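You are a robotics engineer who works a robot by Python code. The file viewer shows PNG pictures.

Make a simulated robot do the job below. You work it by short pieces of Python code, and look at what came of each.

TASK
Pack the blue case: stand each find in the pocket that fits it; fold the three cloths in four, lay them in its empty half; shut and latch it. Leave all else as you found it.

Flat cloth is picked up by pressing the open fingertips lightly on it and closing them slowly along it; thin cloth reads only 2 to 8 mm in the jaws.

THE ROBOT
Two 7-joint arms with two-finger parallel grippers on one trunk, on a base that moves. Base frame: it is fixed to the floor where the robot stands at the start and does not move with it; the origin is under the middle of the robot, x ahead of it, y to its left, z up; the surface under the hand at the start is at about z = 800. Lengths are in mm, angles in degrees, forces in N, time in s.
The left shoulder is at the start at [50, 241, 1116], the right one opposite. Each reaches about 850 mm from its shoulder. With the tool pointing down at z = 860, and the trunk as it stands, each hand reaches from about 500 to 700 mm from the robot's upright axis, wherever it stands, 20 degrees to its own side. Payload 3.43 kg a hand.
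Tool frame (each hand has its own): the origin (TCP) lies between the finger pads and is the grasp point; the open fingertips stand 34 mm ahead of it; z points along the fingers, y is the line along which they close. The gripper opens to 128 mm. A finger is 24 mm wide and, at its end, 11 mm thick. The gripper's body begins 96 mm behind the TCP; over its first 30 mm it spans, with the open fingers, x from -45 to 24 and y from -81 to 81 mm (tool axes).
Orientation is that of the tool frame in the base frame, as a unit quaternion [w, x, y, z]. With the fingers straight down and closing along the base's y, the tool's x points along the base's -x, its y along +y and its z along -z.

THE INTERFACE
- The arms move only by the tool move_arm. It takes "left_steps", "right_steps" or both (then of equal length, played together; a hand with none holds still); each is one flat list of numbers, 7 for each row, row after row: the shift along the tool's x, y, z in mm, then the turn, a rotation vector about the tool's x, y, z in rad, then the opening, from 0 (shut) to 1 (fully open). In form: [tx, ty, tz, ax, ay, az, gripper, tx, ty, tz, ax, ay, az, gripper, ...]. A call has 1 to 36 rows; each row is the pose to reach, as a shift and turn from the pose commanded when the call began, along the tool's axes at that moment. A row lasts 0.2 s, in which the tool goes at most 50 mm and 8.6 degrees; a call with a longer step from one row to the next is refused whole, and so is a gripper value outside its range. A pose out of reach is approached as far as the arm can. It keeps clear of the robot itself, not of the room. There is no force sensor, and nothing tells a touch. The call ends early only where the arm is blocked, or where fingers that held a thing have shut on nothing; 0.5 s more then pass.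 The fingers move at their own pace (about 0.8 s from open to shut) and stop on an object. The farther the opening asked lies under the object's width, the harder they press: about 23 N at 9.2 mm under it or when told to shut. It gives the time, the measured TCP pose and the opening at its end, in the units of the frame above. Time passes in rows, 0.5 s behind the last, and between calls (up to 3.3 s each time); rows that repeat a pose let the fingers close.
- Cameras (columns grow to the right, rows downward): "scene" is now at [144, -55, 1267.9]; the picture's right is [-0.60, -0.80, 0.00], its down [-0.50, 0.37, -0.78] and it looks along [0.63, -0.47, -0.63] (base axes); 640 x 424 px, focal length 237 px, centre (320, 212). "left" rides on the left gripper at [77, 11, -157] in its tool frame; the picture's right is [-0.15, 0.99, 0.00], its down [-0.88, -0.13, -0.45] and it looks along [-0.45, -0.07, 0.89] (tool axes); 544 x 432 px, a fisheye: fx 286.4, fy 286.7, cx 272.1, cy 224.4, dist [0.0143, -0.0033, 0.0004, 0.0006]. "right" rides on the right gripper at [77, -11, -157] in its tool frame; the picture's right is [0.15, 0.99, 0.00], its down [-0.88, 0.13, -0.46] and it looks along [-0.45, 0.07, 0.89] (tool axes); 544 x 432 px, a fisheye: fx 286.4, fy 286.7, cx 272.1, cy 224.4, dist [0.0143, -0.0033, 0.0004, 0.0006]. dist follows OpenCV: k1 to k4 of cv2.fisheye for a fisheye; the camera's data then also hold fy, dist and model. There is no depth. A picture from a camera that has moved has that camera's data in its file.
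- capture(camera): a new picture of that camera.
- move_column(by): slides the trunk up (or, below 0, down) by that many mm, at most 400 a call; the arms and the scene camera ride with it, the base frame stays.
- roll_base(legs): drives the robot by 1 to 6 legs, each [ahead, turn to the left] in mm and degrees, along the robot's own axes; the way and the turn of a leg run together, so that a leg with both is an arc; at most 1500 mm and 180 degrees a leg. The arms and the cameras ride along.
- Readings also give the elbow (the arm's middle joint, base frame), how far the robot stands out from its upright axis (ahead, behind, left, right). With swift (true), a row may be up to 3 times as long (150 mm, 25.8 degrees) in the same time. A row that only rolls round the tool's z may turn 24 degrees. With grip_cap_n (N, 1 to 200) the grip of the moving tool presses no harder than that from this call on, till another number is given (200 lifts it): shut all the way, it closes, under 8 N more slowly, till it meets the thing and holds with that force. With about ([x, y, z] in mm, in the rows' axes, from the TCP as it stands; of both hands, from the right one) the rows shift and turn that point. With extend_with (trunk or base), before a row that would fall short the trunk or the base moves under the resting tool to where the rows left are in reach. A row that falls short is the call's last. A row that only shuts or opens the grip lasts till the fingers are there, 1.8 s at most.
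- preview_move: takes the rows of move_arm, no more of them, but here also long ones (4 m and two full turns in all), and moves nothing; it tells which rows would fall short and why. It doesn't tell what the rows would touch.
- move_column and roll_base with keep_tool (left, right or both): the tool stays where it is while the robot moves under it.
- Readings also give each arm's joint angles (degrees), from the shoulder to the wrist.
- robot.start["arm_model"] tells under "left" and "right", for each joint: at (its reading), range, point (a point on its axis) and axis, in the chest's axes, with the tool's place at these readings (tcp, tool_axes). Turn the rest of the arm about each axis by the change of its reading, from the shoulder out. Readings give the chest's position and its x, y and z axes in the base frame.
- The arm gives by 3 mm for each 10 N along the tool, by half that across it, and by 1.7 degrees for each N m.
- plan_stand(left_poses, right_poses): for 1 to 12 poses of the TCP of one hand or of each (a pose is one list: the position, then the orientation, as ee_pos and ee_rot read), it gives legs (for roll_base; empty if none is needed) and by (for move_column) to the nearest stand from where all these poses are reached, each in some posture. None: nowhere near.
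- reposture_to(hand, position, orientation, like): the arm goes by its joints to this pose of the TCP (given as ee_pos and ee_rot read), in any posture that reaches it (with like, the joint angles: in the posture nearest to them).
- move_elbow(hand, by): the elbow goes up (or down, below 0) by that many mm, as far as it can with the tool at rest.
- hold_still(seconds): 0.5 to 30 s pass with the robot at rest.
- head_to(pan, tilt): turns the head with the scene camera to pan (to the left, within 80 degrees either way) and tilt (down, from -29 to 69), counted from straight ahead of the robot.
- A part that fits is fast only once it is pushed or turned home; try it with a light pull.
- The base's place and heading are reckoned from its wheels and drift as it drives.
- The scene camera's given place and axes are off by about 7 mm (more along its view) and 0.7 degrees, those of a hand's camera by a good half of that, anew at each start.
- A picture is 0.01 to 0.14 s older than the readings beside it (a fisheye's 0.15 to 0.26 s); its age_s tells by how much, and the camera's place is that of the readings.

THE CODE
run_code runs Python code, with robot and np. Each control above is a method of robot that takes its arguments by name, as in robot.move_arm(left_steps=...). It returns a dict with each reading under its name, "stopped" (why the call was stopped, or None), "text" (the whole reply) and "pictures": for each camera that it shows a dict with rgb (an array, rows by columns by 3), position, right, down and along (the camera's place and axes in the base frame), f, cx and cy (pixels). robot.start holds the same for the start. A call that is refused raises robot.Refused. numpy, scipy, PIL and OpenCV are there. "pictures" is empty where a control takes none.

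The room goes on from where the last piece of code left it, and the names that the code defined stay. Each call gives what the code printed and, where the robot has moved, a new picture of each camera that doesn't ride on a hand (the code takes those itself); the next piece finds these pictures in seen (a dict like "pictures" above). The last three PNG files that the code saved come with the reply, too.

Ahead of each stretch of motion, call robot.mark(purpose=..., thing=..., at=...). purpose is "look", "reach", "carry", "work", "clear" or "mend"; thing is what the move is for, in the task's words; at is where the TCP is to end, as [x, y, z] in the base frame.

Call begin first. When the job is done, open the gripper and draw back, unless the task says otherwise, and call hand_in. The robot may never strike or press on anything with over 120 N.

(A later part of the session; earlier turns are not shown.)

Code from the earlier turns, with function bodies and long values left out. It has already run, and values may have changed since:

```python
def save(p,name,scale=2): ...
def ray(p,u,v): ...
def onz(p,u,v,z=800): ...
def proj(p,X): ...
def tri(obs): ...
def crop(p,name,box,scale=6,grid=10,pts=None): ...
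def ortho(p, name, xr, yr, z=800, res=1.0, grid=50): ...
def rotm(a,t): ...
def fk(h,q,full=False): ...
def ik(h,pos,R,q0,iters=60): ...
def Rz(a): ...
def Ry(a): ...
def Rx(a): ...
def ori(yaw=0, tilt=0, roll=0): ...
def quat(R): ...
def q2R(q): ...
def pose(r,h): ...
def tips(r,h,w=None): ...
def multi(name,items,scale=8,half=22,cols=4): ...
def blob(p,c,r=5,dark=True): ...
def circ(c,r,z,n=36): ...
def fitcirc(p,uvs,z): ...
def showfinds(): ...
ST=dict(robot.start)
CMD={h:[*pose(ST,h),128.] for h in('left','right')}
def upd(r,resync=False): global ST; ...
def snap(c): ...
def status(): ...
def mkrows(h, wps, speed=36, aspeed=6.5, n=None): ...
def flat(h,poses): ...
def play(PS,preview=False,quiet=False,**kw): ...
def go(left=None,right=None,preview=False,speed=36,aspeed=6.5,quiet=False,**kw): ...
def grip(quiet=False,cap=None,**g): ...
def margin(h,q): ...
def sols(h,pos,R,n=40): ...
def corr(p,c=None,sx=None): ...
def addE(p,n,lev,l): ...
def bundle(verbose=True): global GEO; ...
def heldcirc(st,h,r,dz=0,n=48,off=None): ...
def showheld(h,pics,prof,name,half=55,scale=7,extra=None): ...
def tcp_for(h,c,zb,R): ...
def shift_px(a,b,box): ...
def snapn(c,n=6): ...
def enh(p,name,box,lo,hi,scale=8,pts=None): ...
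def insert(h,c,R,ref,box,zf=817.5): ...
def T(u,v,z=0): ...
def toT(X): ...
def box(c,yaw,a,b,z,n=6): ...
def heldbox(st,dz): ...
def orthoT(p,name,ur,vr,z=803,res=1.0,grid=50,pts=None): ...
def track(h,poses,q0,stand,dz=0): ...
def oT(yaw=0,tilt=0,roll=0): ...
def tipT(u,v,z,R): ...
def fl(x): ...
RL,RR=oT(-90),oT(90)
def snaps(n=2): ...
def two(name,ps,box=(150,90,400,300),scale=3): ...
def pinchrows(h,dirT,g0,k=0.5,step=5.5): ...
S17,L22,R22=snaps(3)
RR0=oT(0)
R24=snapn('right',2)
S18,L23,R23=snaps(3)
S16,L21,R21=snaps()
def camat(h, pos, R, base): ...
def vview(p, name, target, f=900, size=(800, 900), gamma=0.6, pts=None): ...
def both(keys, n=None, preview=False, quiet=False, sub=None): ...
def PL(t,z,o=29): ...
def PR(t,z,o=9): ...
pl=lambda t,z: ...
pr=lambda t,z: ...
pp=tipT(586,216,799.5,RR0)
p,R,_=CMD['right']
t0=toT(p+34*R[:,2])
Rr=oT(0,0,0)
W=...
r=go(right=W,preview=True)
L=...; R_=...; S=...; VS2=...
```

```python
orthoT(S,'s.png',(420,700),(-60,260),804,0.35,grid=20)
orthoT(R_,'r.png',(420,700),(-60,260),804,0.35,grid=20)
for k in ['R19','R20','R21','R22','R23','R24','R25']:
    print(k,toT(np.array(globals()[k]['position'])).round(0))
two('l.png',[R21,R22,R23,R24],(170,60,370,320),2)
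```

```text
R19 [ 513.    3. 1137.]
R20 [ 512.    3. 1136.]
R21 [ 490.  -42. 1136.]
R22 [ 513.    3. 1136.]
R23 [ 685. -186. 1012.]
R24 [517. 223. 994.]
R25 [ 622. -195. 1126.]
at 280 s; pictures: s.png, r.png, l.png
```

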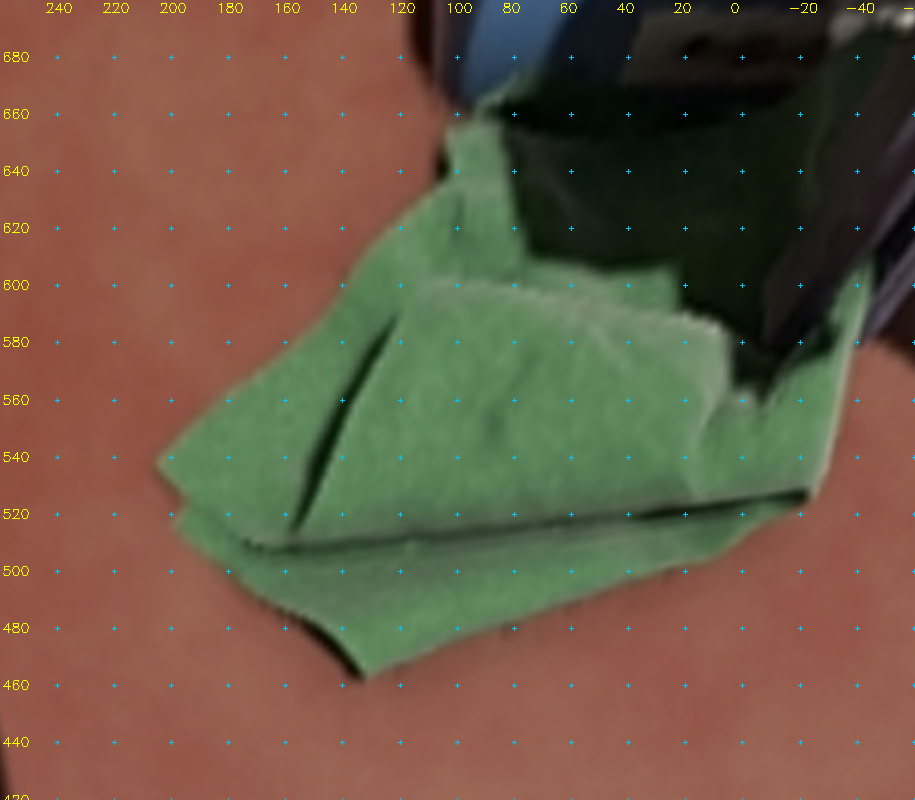

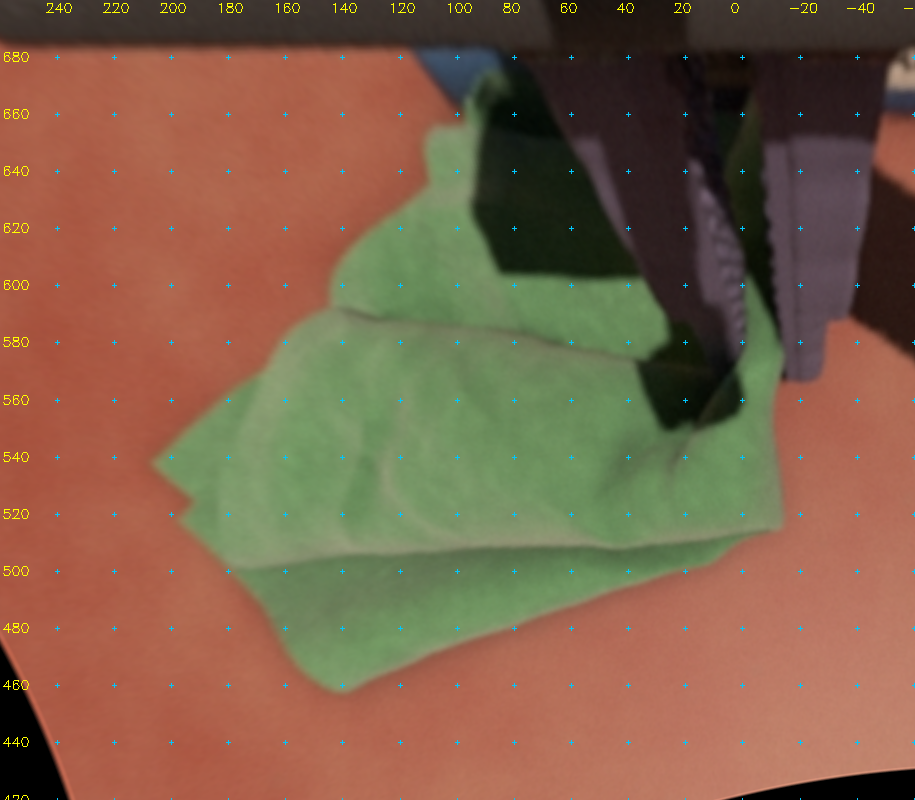

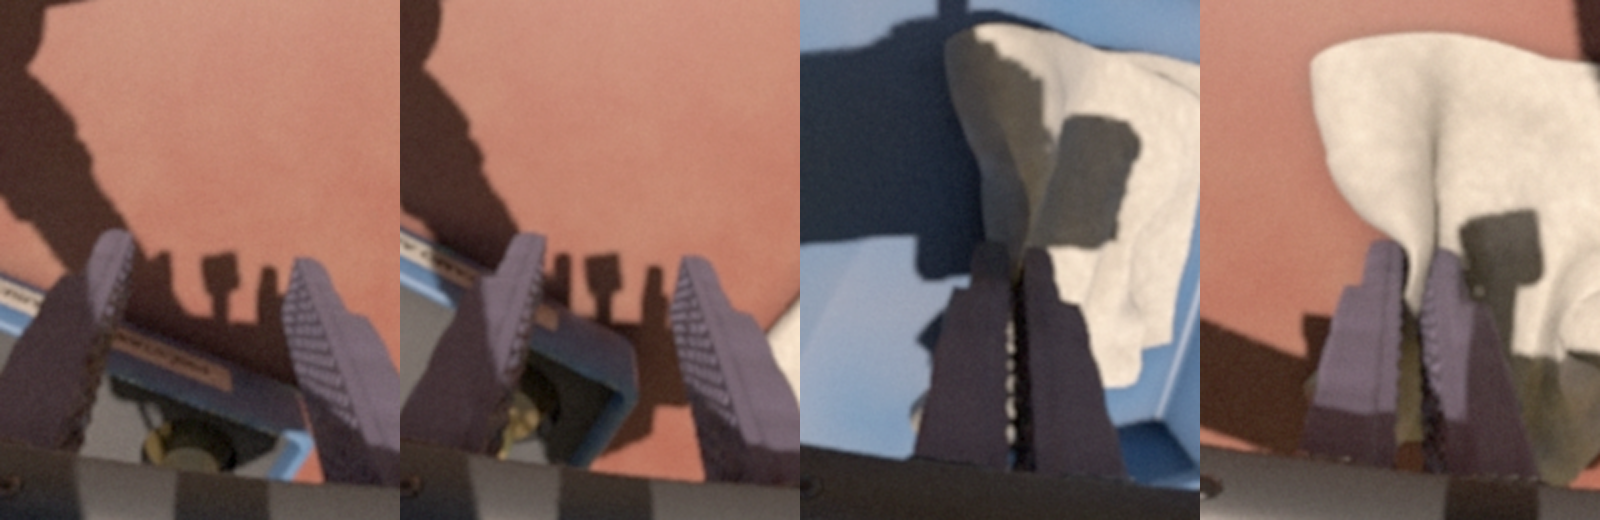

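```python
Wl=[(tipT(660,340,950,oT(-35,10)),oT(-35,10),70),(tipT(560,215,900,oT(-78,2)),oT(-78,2),42),(tipT(538,184,850,RL),RL,38)]
r=go(left=Wl,preview=True)
if 'every row' in r['text']:
    robot.mark(purpose='mend',thing='green cloth',at=fl(tipT(538,179,800,RL)))
    go(left=Wl)
    S,L,R_=snaps(6)
    orthoT(L,'l.png',(450,650),(80,250),804,0.25,grid=20)
```

```text
15 rows; every row is in reach
left [561.   92.5 881.8] err [ 0.01 -0.18 -2.2 ] ang 0.4 w 39.2 q [99.1, 11.1, -100.3, 93.6, 98.5, -81.3, -7.6] elb [551.0, 388.0, 1162.0]
right [ 560.2 -103.9  866. ] err [-0.33  0.04  0.  ] ang 0.2 w 9.6 q [84.0, 44.8, -85.0, 103.6, 86.0, -91.8, 57.2] elb [343.0, -312.0, 1094.0]
t 283.8 base [148.4, 176.6, -11.1] chest [149.6, 179.3, 1116.4] stopped None
at 284 s; pictures: scene, l.png
```

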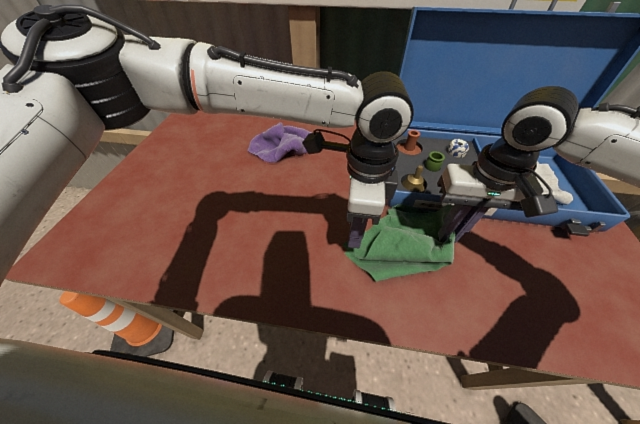

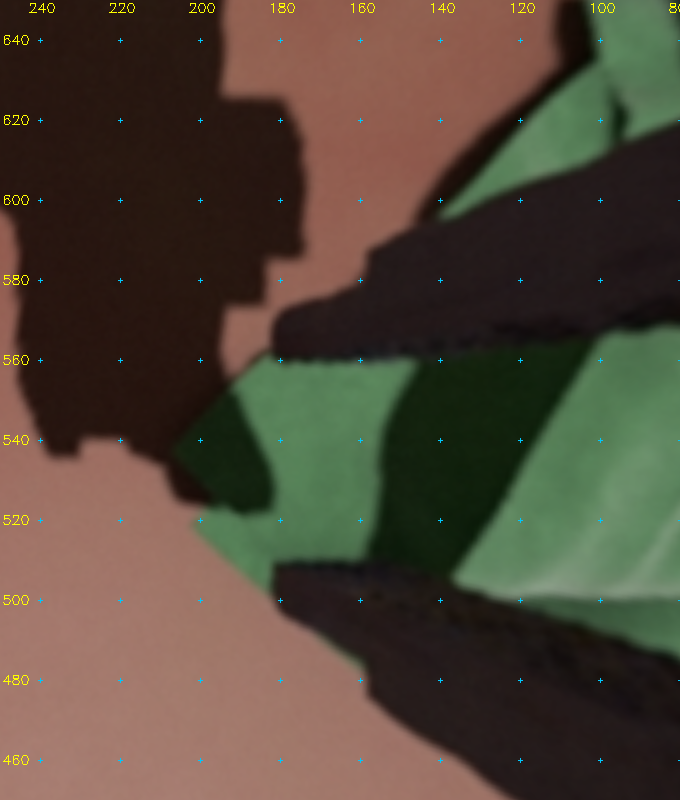

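```python
pp=tipT(538,180,799.8,RL)
go(left=[(tipT(538,180,818,RL),RL,36,24),(pp,RL,36,10)],quiet=True)
play({'left':pinchrows('left',(-1,0,0),36)})
if ST['stopped']:
    p,R,_=CMD['left'];play({'left':[(p+[0,0,-1.2],R,0)]*2})
p,R,_=CMD['left'];t0=toT(p+34*R[:,2]);print(t0)
go(left=[(tipT(t0[0]+3,t0[1],818,RL),RL,0,14),(tipT(t0[0]+30,t0[1]+8,850,RL),RL,0,20)])
S,L,R_=snaps(4)
two('l.png',[L,R_],(130,40,544,330),2)
VS2=vview(S,'s.png',T(550,170,820),f=1800,size=(900,700),gamma=0.8)
```

```text
left [545.8  89.6 835.8] err [ 1.25 -1.78  2.  ] ang 0.4 w 2.2 q [95.3, 10.1, -104.4, 95.9, 93.5, -76.0, -3.6] elb [553.0, 382.0, 1142.0]
right [ 559.9 -104.   866. ] err [-0.63 -0.06  0.  ] ang 0.2 w 9.6 q [84.2, 44.8, -85.7, 103.5, 86.0, -91.2, 57.2] elb [343.0, -312.0, 1097.0]
t 287.2 base [148.4, 176.6, -11.1] chest [149.3, 179.2, 1118.8] stopped None
[522.  180.  799.8]
left [575.5  94.  882.4] err [ 0.04 -0.32 -1.6 ] ang 0.2 w 2.2 q [98.6, 11.5, -100.3, 91.2, 98.2, -81.5, -10.0] elb [552.0, 390.0, 1161.0]
right [ 560.2 -104.1  866. ] err [-0.33 -0.16  0.  ] ang 0.2 w 9.6 q [84.3, 44.8, -85.7, 103.5, 86.0, -91.2, 57.2] elb [343.0, -312.0, 1097.0]
t 288.4 base [148.4, 176.6, -11.1] chest [149.7, 179.1, 1118.7] stopped None
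at 288 s; pictures: scene, l.png, s.png
```

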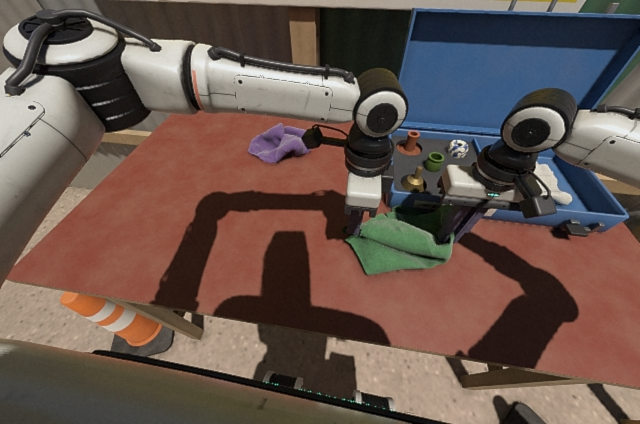

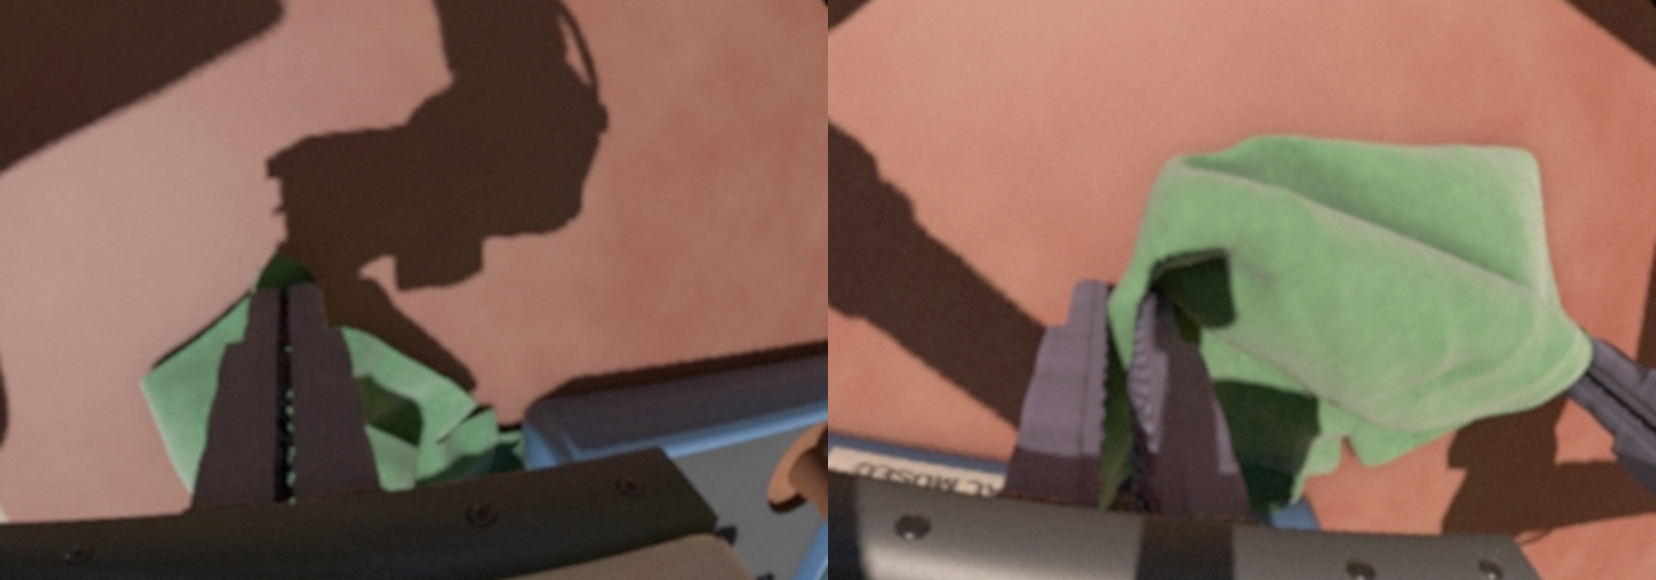

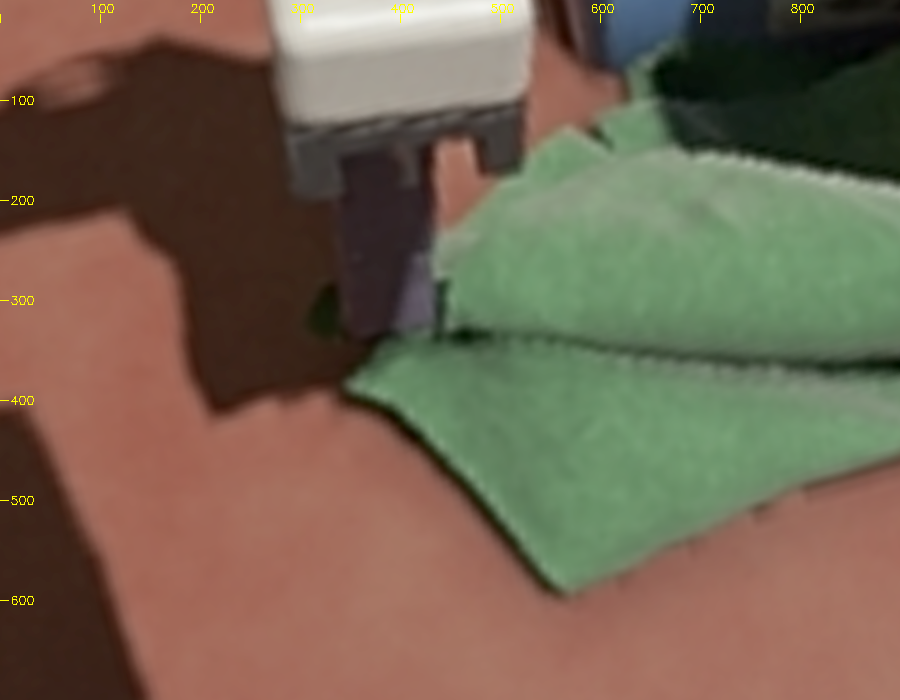

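```python
p,R,_=CMD['right'];t0=toT(p+34*R[:,2])
robot.mark(purpose='mend',thing='green cloth',at=fl(tipT(565,385,1150,oT(-160))))
go(right=[(tipT(t0[0],t0[1]-8,834,R),R,28,5),(tipT(t0[0]-3,t0[1]-16,865,R),R,44,20),(tipT(560,-25,915,oT(10,5)),oT(10,5),50)],quiet=True)
keys=[((560,250,930),oT(-105),0,(560,-5,950),oT(35,20),54),
      ((565,340,1050),oT(-135),0,(565,60,985),oT(65,42),58),
      ((565,385,1150),oT(-160),0,(575,150,1000),oT(88,62),60)]
r=both(keys,preview=True)
if 'every row' in r['text']:
    both(keys)
```

```text
gap [230, 237, 243, 250, 257, 263, 270, 276, 281, 285, 287, 287, 286, 284, 281, 278]
16 rows; every row is in reach
left [ 620.7  285.  1183.3] err [-0.09 -1.47 -0.7 ] ang 0.4 w 2.2 q [134.9, 32.2, -101.7, 78.1, 125.0, -110.2, -110.0] elb [465.0, 515.0, 1306.0]
right [ 584.8   23.6 1015.8] err [-1.09 -0.02 -0.16] ang 0.3 w 59.6 q [70.2, 53.2, -62.3, 104.2, 125.4, -58.6, -50.3] elb [296.0, -337.0, 1057.0]
t 293.9 base [148.4, 176.6, -11.1] chest [149.5, 179.2, 1116.0] stopped None
at 294 s; pictures: scene
```

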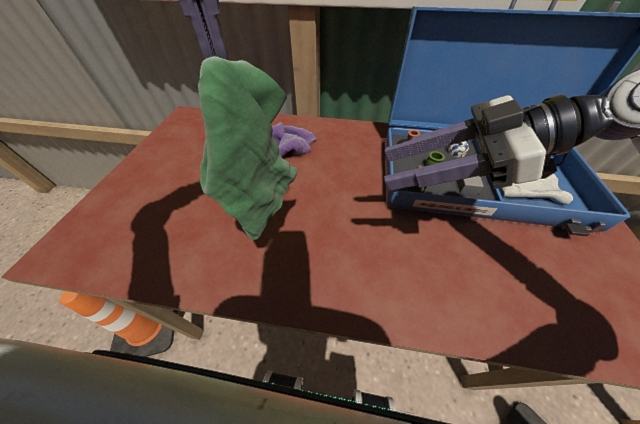

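```python
S,L,R_=snaps(5)
VR=vview(R_,'r.png',T(565,385,960),f=800,size=(700,900))
VS=vview(S,'s.png',T(565,385,980),f=900,size=(700,900))
save(L,'l.png',2)
```

```text
at 296 s; pictures: r.png, s.png, l.png
```

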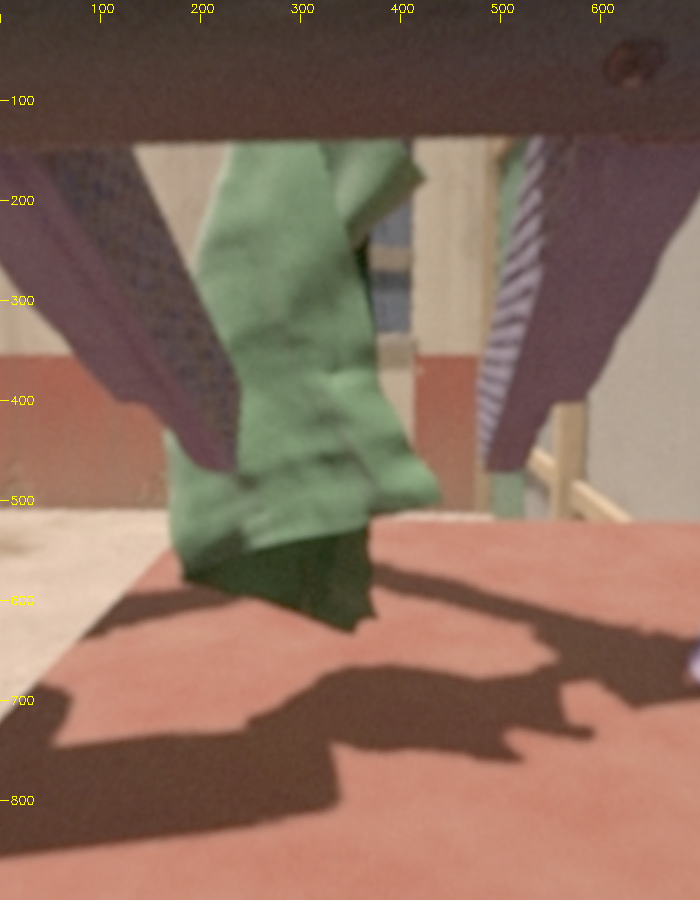

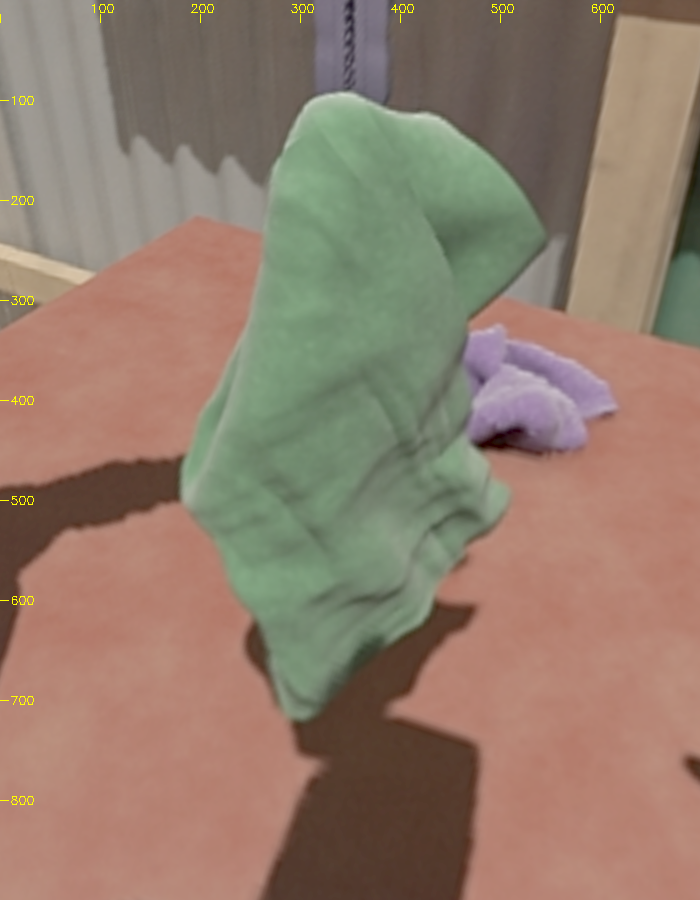

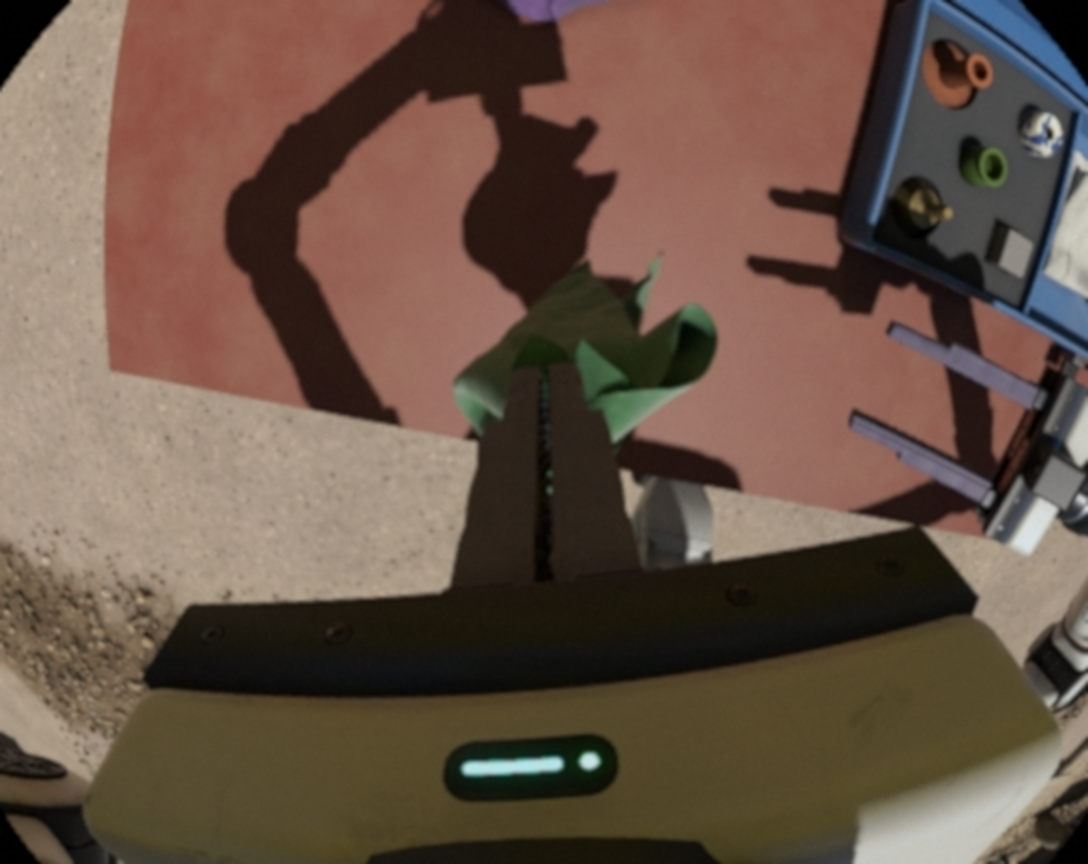

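```python
Lc=corr(L)
for nm,obs in [('M',[(VS,547,238),(VR,425,180),(Lc,348,154)]),('C1',[(VS,510,495),(VR,440,500),(Lc,330,129)]),('bot',[(VS,300,718),(VR,185,580)]),('dark',[(VR,355,632),(Lc,293,131)]),('dark2',[(VR,378,617),(Lc,293,131)]),('left',[(VS,183,495),(Lc,227,192)]),('notch',[(VS,468,320),(VR,352,245)])]:
    X,e=tri(obs);print(nm,toT(X).round(0),e,'dist',np.linalg.norm(toT(X)-[565,385,1150]).round(0))
crop(L,'l.png',(210,110,380,250),6,20)
VS3=vview(S,'s.png',T(565,350,1080),f=2000,size=(900,800),gamma=0.8)
orthoT(L,'r.png',(480,800),(280,560),802,0.4)
```

```text
M [ 601.  318. 1092.] [5.4, 1.3, 4.6] dist 96.0
C1 [607. 314. 949.] [1.2, 2.5, 2.8] dist 218.0
bot [475. 361. 891.] [2.2, 2.2] dist 275.0
dark [573. 354. 867.] [4.5, 4.5] dist 285.0
dark2 [580. 355. 875.] [0.9, 0.9] dist 277.0
left [495. 434. 983.] [0.6, 0.6] dist 188.0
notch [ 569.  332. 1066.] [1.7, 1.7] dist 100.0
at 296 s; pictures: l.png, s.png, r.png
```

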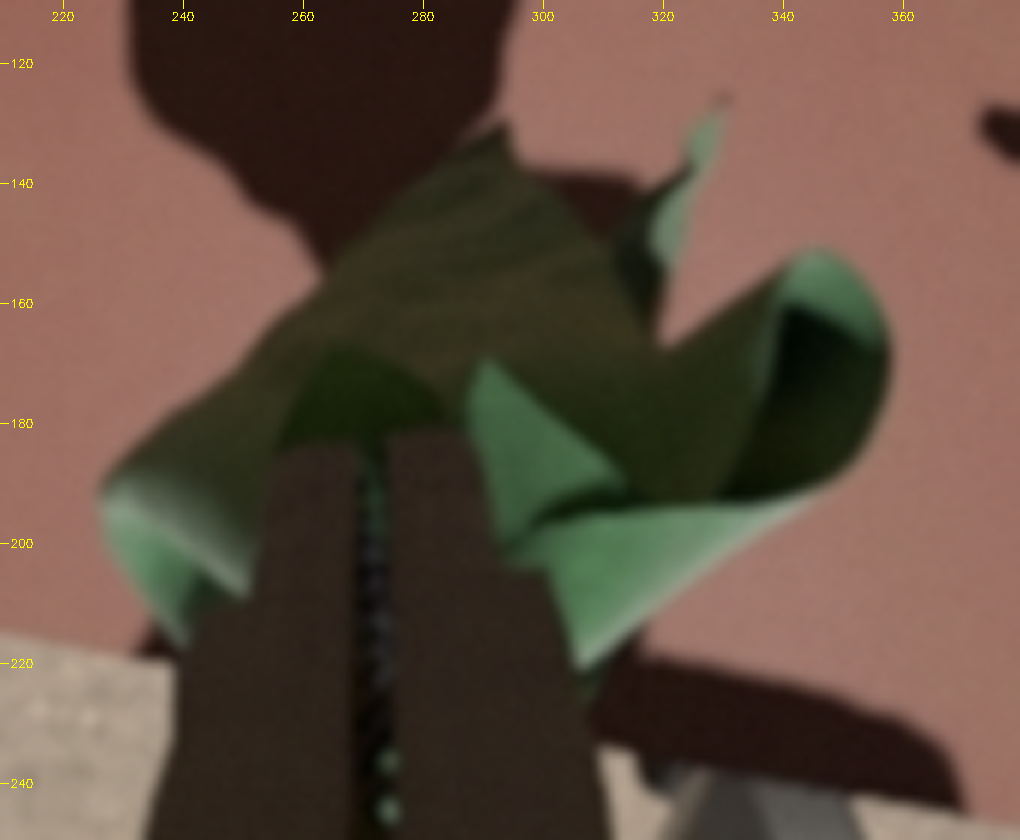

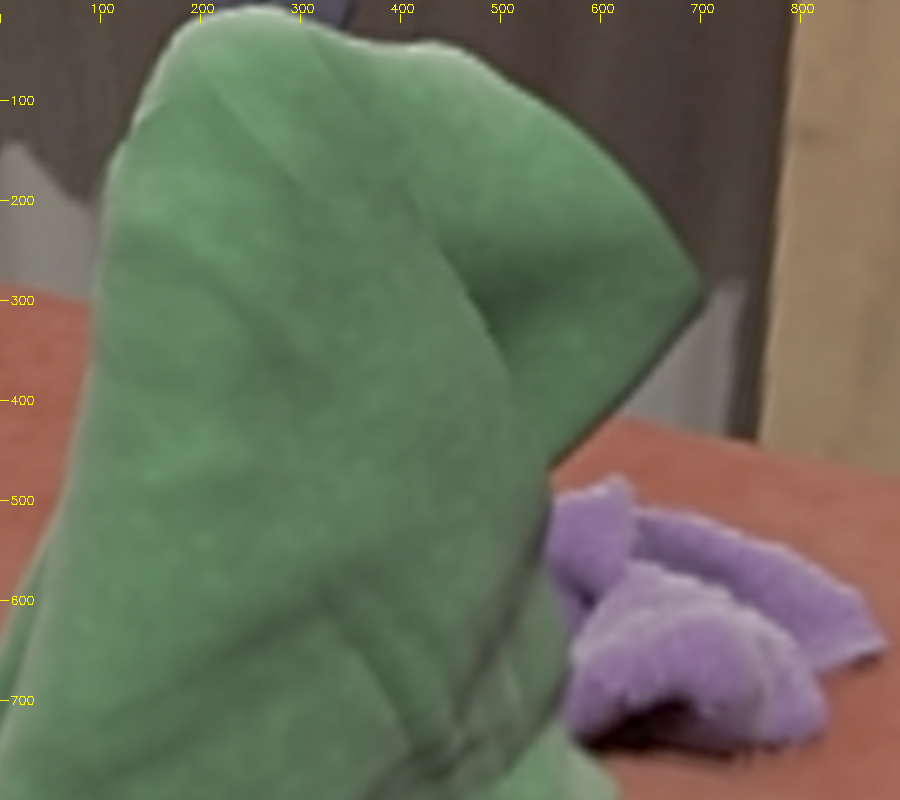

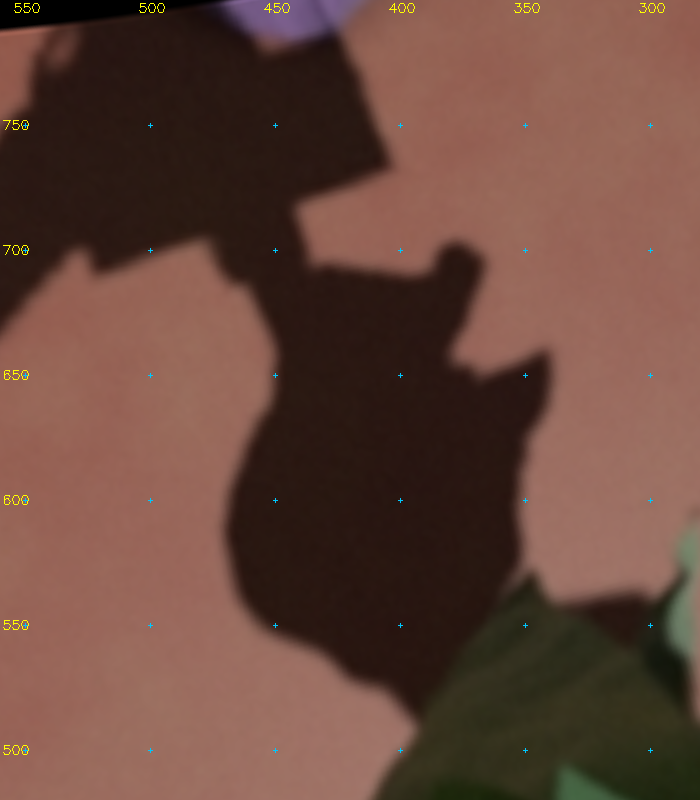

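```python
Rg=oT(112,62,0);pg=tipT(586,350,1086,Rg);pp=pg-65*Rg[:,2]
r=go(right=[(pp,Rg,56),(pg,Rg,56)],preview=True)
if 'every row' in r['text']:
    robot.mark(purpose='mend',thing='green cloth',at=fl(pg))
    go(right=[(pp,Rg,56)])
    S,L,R_=snaps(5)
    VR=vview(R_,'r.png',T(570,360,1010),f=700,size=(800,900),gamma=0.6)
    crop(L,'l.png',(210,90,460,260),4,20)
```

```text
8 rows; every row is in reach
left [ 620.8  284.6 1182.9] err [ 0.01 -1.87 -1.1 ] ang 0.3 w 2.2 q [134.8, 32.2, -101.6, 78.3, 124.9, -110.2, -110.2] elb [466.0, 515.0, 1306.0]
right [ 652.9  162.7 1132.5] err [-1.75 -0.44  0.02] ang 0.3 w 56.6 q [91.4, 10.8, -63.2, 55.0, 131.9, -85.9, -61.7] elb [447.0, -165.0, 1133.0]
t 298.0 base [148.4, 176.6, -11.1] chest [149.6, 179.0, 1116.3] stopped None
at 298 s; pictures: scene, r.png, l.png
```

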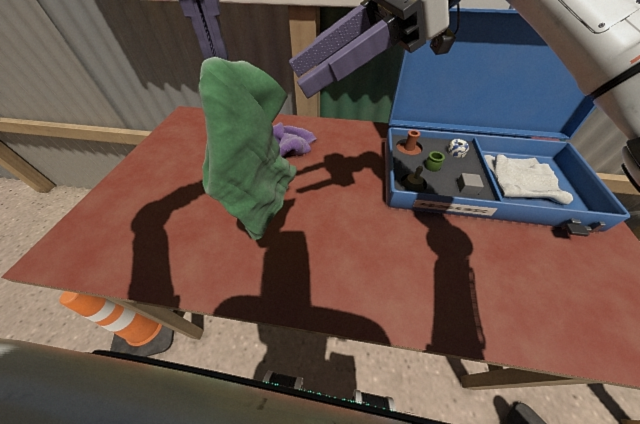

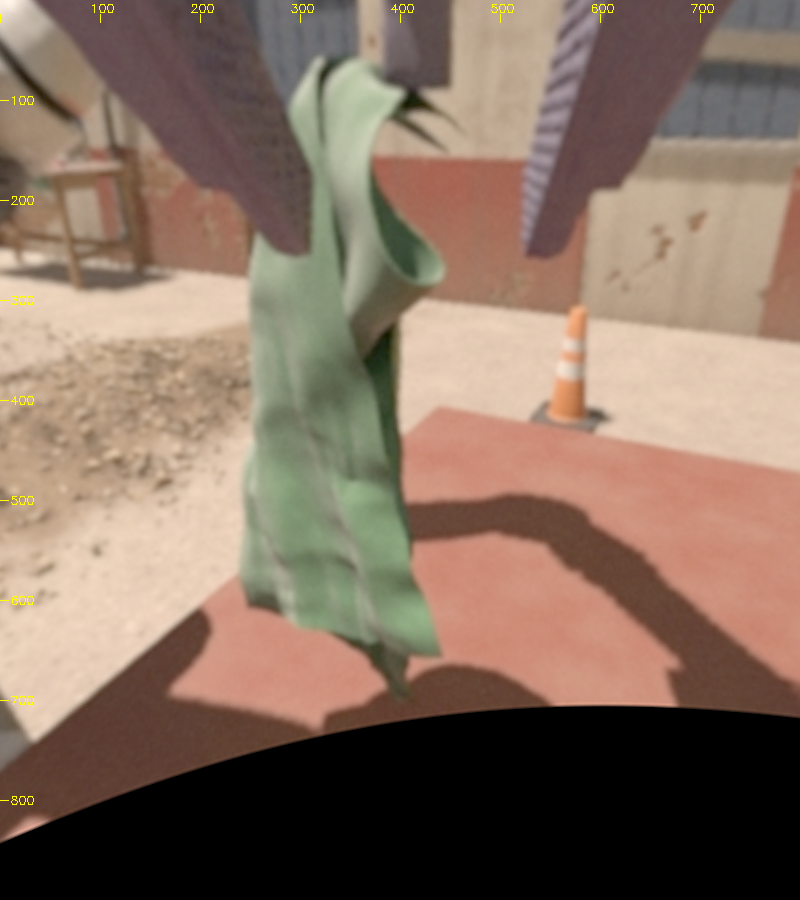

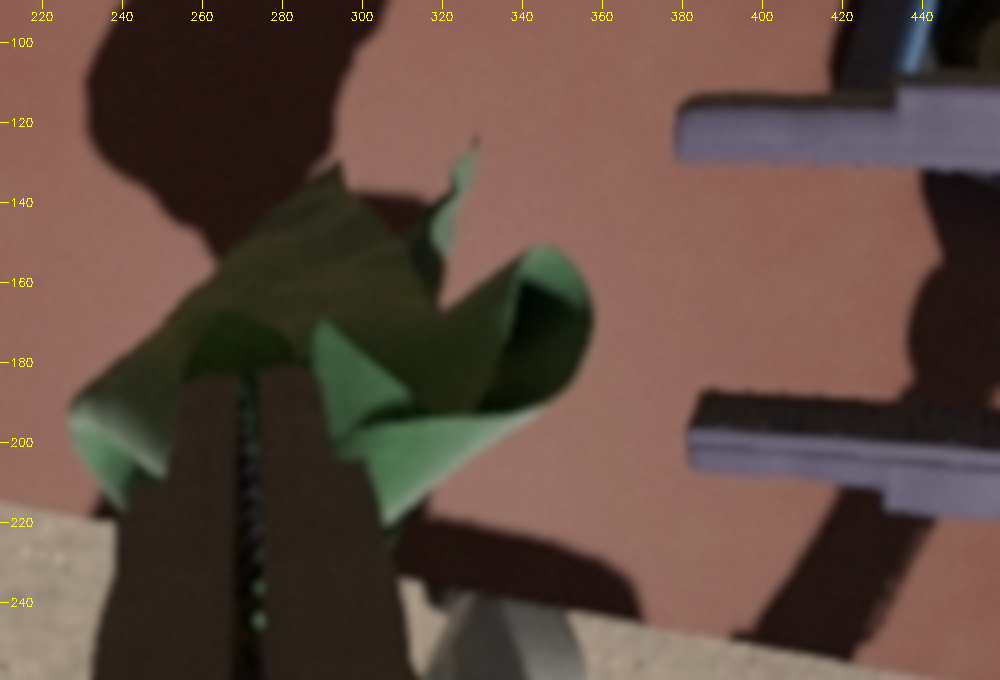

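```python
Lc=corr(L)
for a,b in [((345,151),(425,285)),((357,168),(385,250)),((345,191),(378,175)),((338,163),(440,262))]:
    X,e=tri([(Lc,*a),(VR,*b)]);print(a,toT(X).round(0),e)
for px in [(345,151),(358,170),(350,189),(330,192),(338,163),(320,166)]: print(px,toT(onz(Lc,*px,1098)).round(0))
for a,b in [((415,200),(338,215)),((450,280),(350,300)),((468,320),(358,360))]:
    X,e=tri([(VS,*a),(VR,*b)]);print('front edge',toT(X).round(0),e)
```

```text
(345, 151) [ 599.  325. 1090.] [2.5, 2.5]
(357, 168) [ 590.  313. 1102.] [1.8, 1.8]
(345, 191) [ 576.  327. 1124.] [2.0, 2.0]
(338, 163) [ 594.  333. 1098.] [3.8, 3.8]
(345, 151) [ 603.  328. 1098.]
(358, 170) [ 589.  311. 1098.]
(350, 189) [ 569.  313. 1098.]
(330, 192) [ 562.  331. 1098.]
(338, 163) [ 591.  331. 1098.]
(320, 166) [ 584.  347. 1098.]
front edge [ 553.  349. 1114.] [6.9, 6.9]
front edge [ 563.  337. 1083.] [3.7, 3.7]
front edge [ 570.  330. 1063.] [3.8, 3.8]
at 298 s; pictures: none, as the robot has not moved
```

```python
Rg=oT(119,68,0);pg=tipT(582,340,1095,Rg)
r=go(right=[(pg-30*Rg[:,2],Rg,46,24),(pg,Rg,40,14)],preview=True)
if 'every row' in r['text']:
    go(right=[(pg-30*Rg[:,2],Rg,46,24),(pg,Rg,40,14)],quiet=True)
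    play({'right':[(pg,Rg,0)]})
    S,L,R_=snaps(5)
    VR=vview(R_,'r.png',T(570,360,1040),f=600,size=(800,800),gamma=0.6)
    crop(L,'l.png',(210,90,460,260),4,20)
```

```text
4 rows; every row is in reach
left [ 620.9  284.8 1182.8] err [ 0.11 -1.67 -1.2 ] ang 0.3 w 2.2 q [134.8, 32.2, -101.6, 78.3, 124.9, -110.2, -110.2] elb [466.0, 515.0, 1306.0]
right [ 639.2  209.7 1107.7] err [-1.46  0.14 -0.04] ang 0.1 w 2.2 q [86.3, 3.6, -61.2, 50.3, 133.3, -87.0, -68.1] elb [457.0, -128.0, 1106.0]
t 300.5 base [148.4, 176.6, -11.1] chest [149.6, 179.1, 1116.3] stopped None
at 301 s; pictures: scene, r.png, l.png
```

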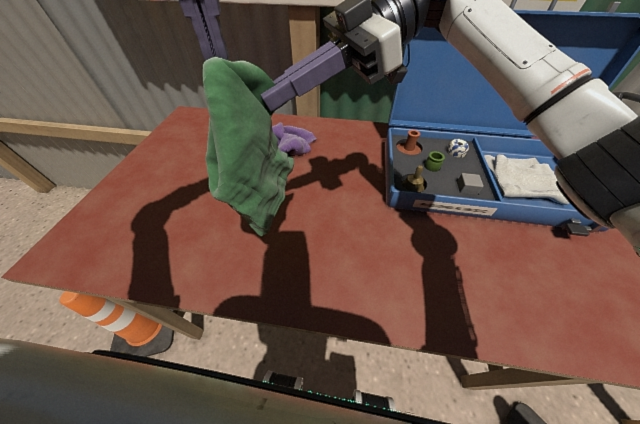

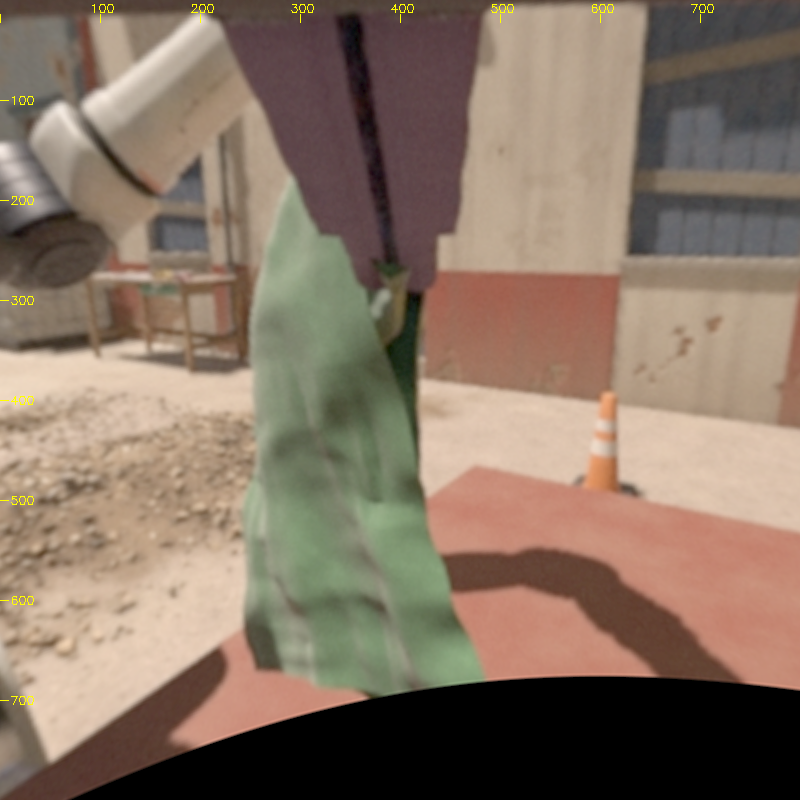

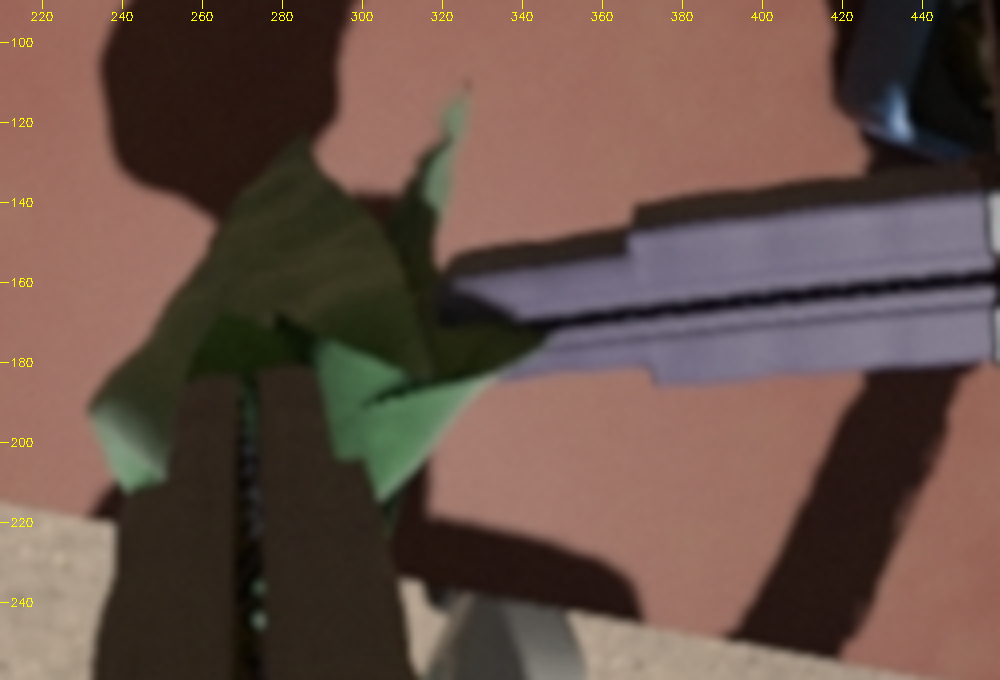

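```python
keys=[((575,388,1152),oT(-150,8),0,(583,303,1122),oT(106,48),0),
      ((590,390,1155),oT(-138,18),0,(590,279,1155),oT(92,28),0)]
r=both(keys,preview=True)
if 'every row' in r['text']:
    both(keys)
```

```text
gap [76, 80, 85, 90, 95, 101, 106, 110]
8 rows; every row is in reach
left [ 654.8  284.2 1188.2] err [-0.34 -8.72  0.86] ang 1.2 w 2.2 q [131.4, 26.0, -112.1, 53.7, 140.8, -114.5, -103.3] elb [483.0, 482.0, 1300.0]
right [ 623.3  169.  1184.4] err [-2.57  7.03 -0.62] ang 1.0 w 2.2 q [115.2, 6.6, -75.3, 61.1, 119.9, -91.5, -29.0] elb [423.0, -136.0, 1253.0]
t 303.5 base [148.4, 176.6, -11.1] chest [149.7, 179.0, 1116.0] stopped None
at 304 s; pictures: scene
```

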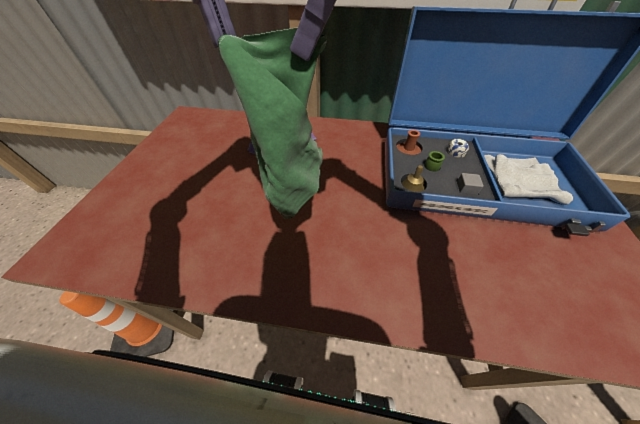

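```python
S,L,R_=snaps(4)
VS=vview(S,'s.png',T(590,335,1000),f=950,size=(700,900))
two('l.png',[L,R_],(100,0,460,330),2)
```

```text
at 306 s; pictures: s.png, l.png
```

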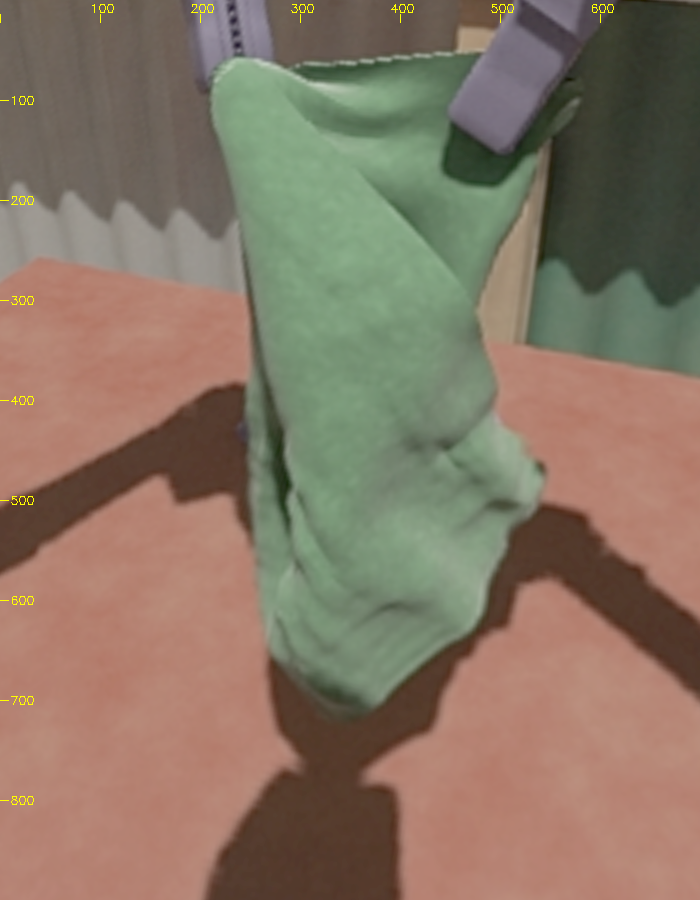

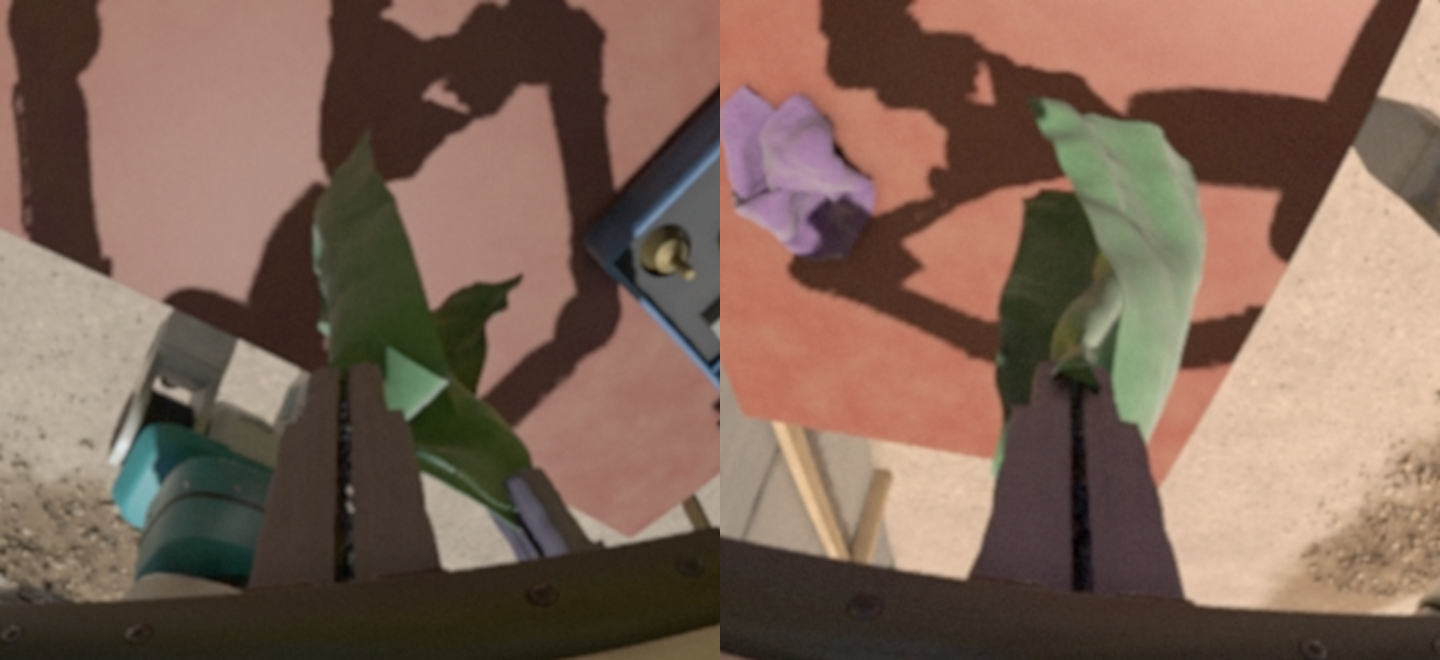

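```python
Ra=oT(-160,22);Rb=oT(92,24)
keys=[((590,380,1148),oT(-142,19),0,(590,290,1162),oT(92,27),0),((590,362,1112),Ra,0,(590,298,1178),Rb,0)]
r=both(keys,preview=True)
if 'every row' in r['text']:
    both(keys,quiet=True)
    pl,pr=CMD['left'][0].copy(),CMD['right'][0].copy()
    dz=[-70,0,-70,0,0]
    play({'left':[(pl+[0,0,d],Ra,0) for d in dz],'right':[(pr+[0,0,d],Rb,0) for d in dz]},swift=True)
```

```text
gap [89, 83, 83, 91]
4 rows; every row is in reach
left [ 654.2  258.5 1147.2] err [ 0.02 -3.48  3.68] ang 0.8 w 2.2 q [127.9, 17.9, -120.5, 49.2, 146.1, -115.7, -126.9] elb [498.0, 437.0, 1293.0]
right [ 627.3  185.2 1203.9] err [-1.99  2.38 -5.16] ang 0.6 w 2.2 q [120.3, -2.7, -77.5, 46.8, 120.5, -98.2, -32.2] elb [419.0, -84.0, 1276.0]
t 308.5 base [148.5, 176.6, -11.1] chest [149.6, 179.1, 1116.0] stopped None
at 309 s; pictures: scene
```

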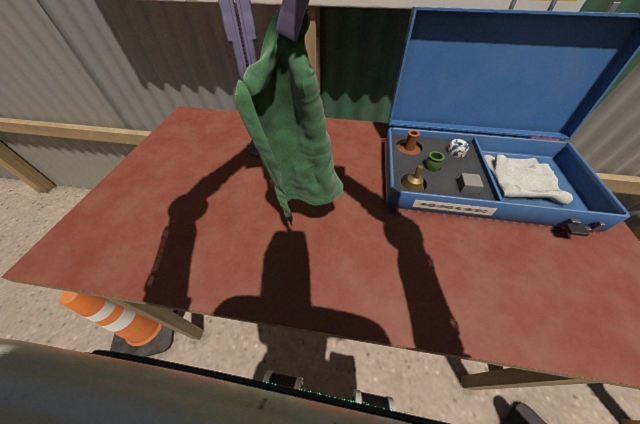

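```python
S,L,R_=snaps(4)
VS=vview(S,'s.png',T(590,335,1000),f=950,size=(700,900))
two('l.png',[L,R_],(100,0,460,330),2)
```

```text
at 311 s; pictures: s.png, l.png
```

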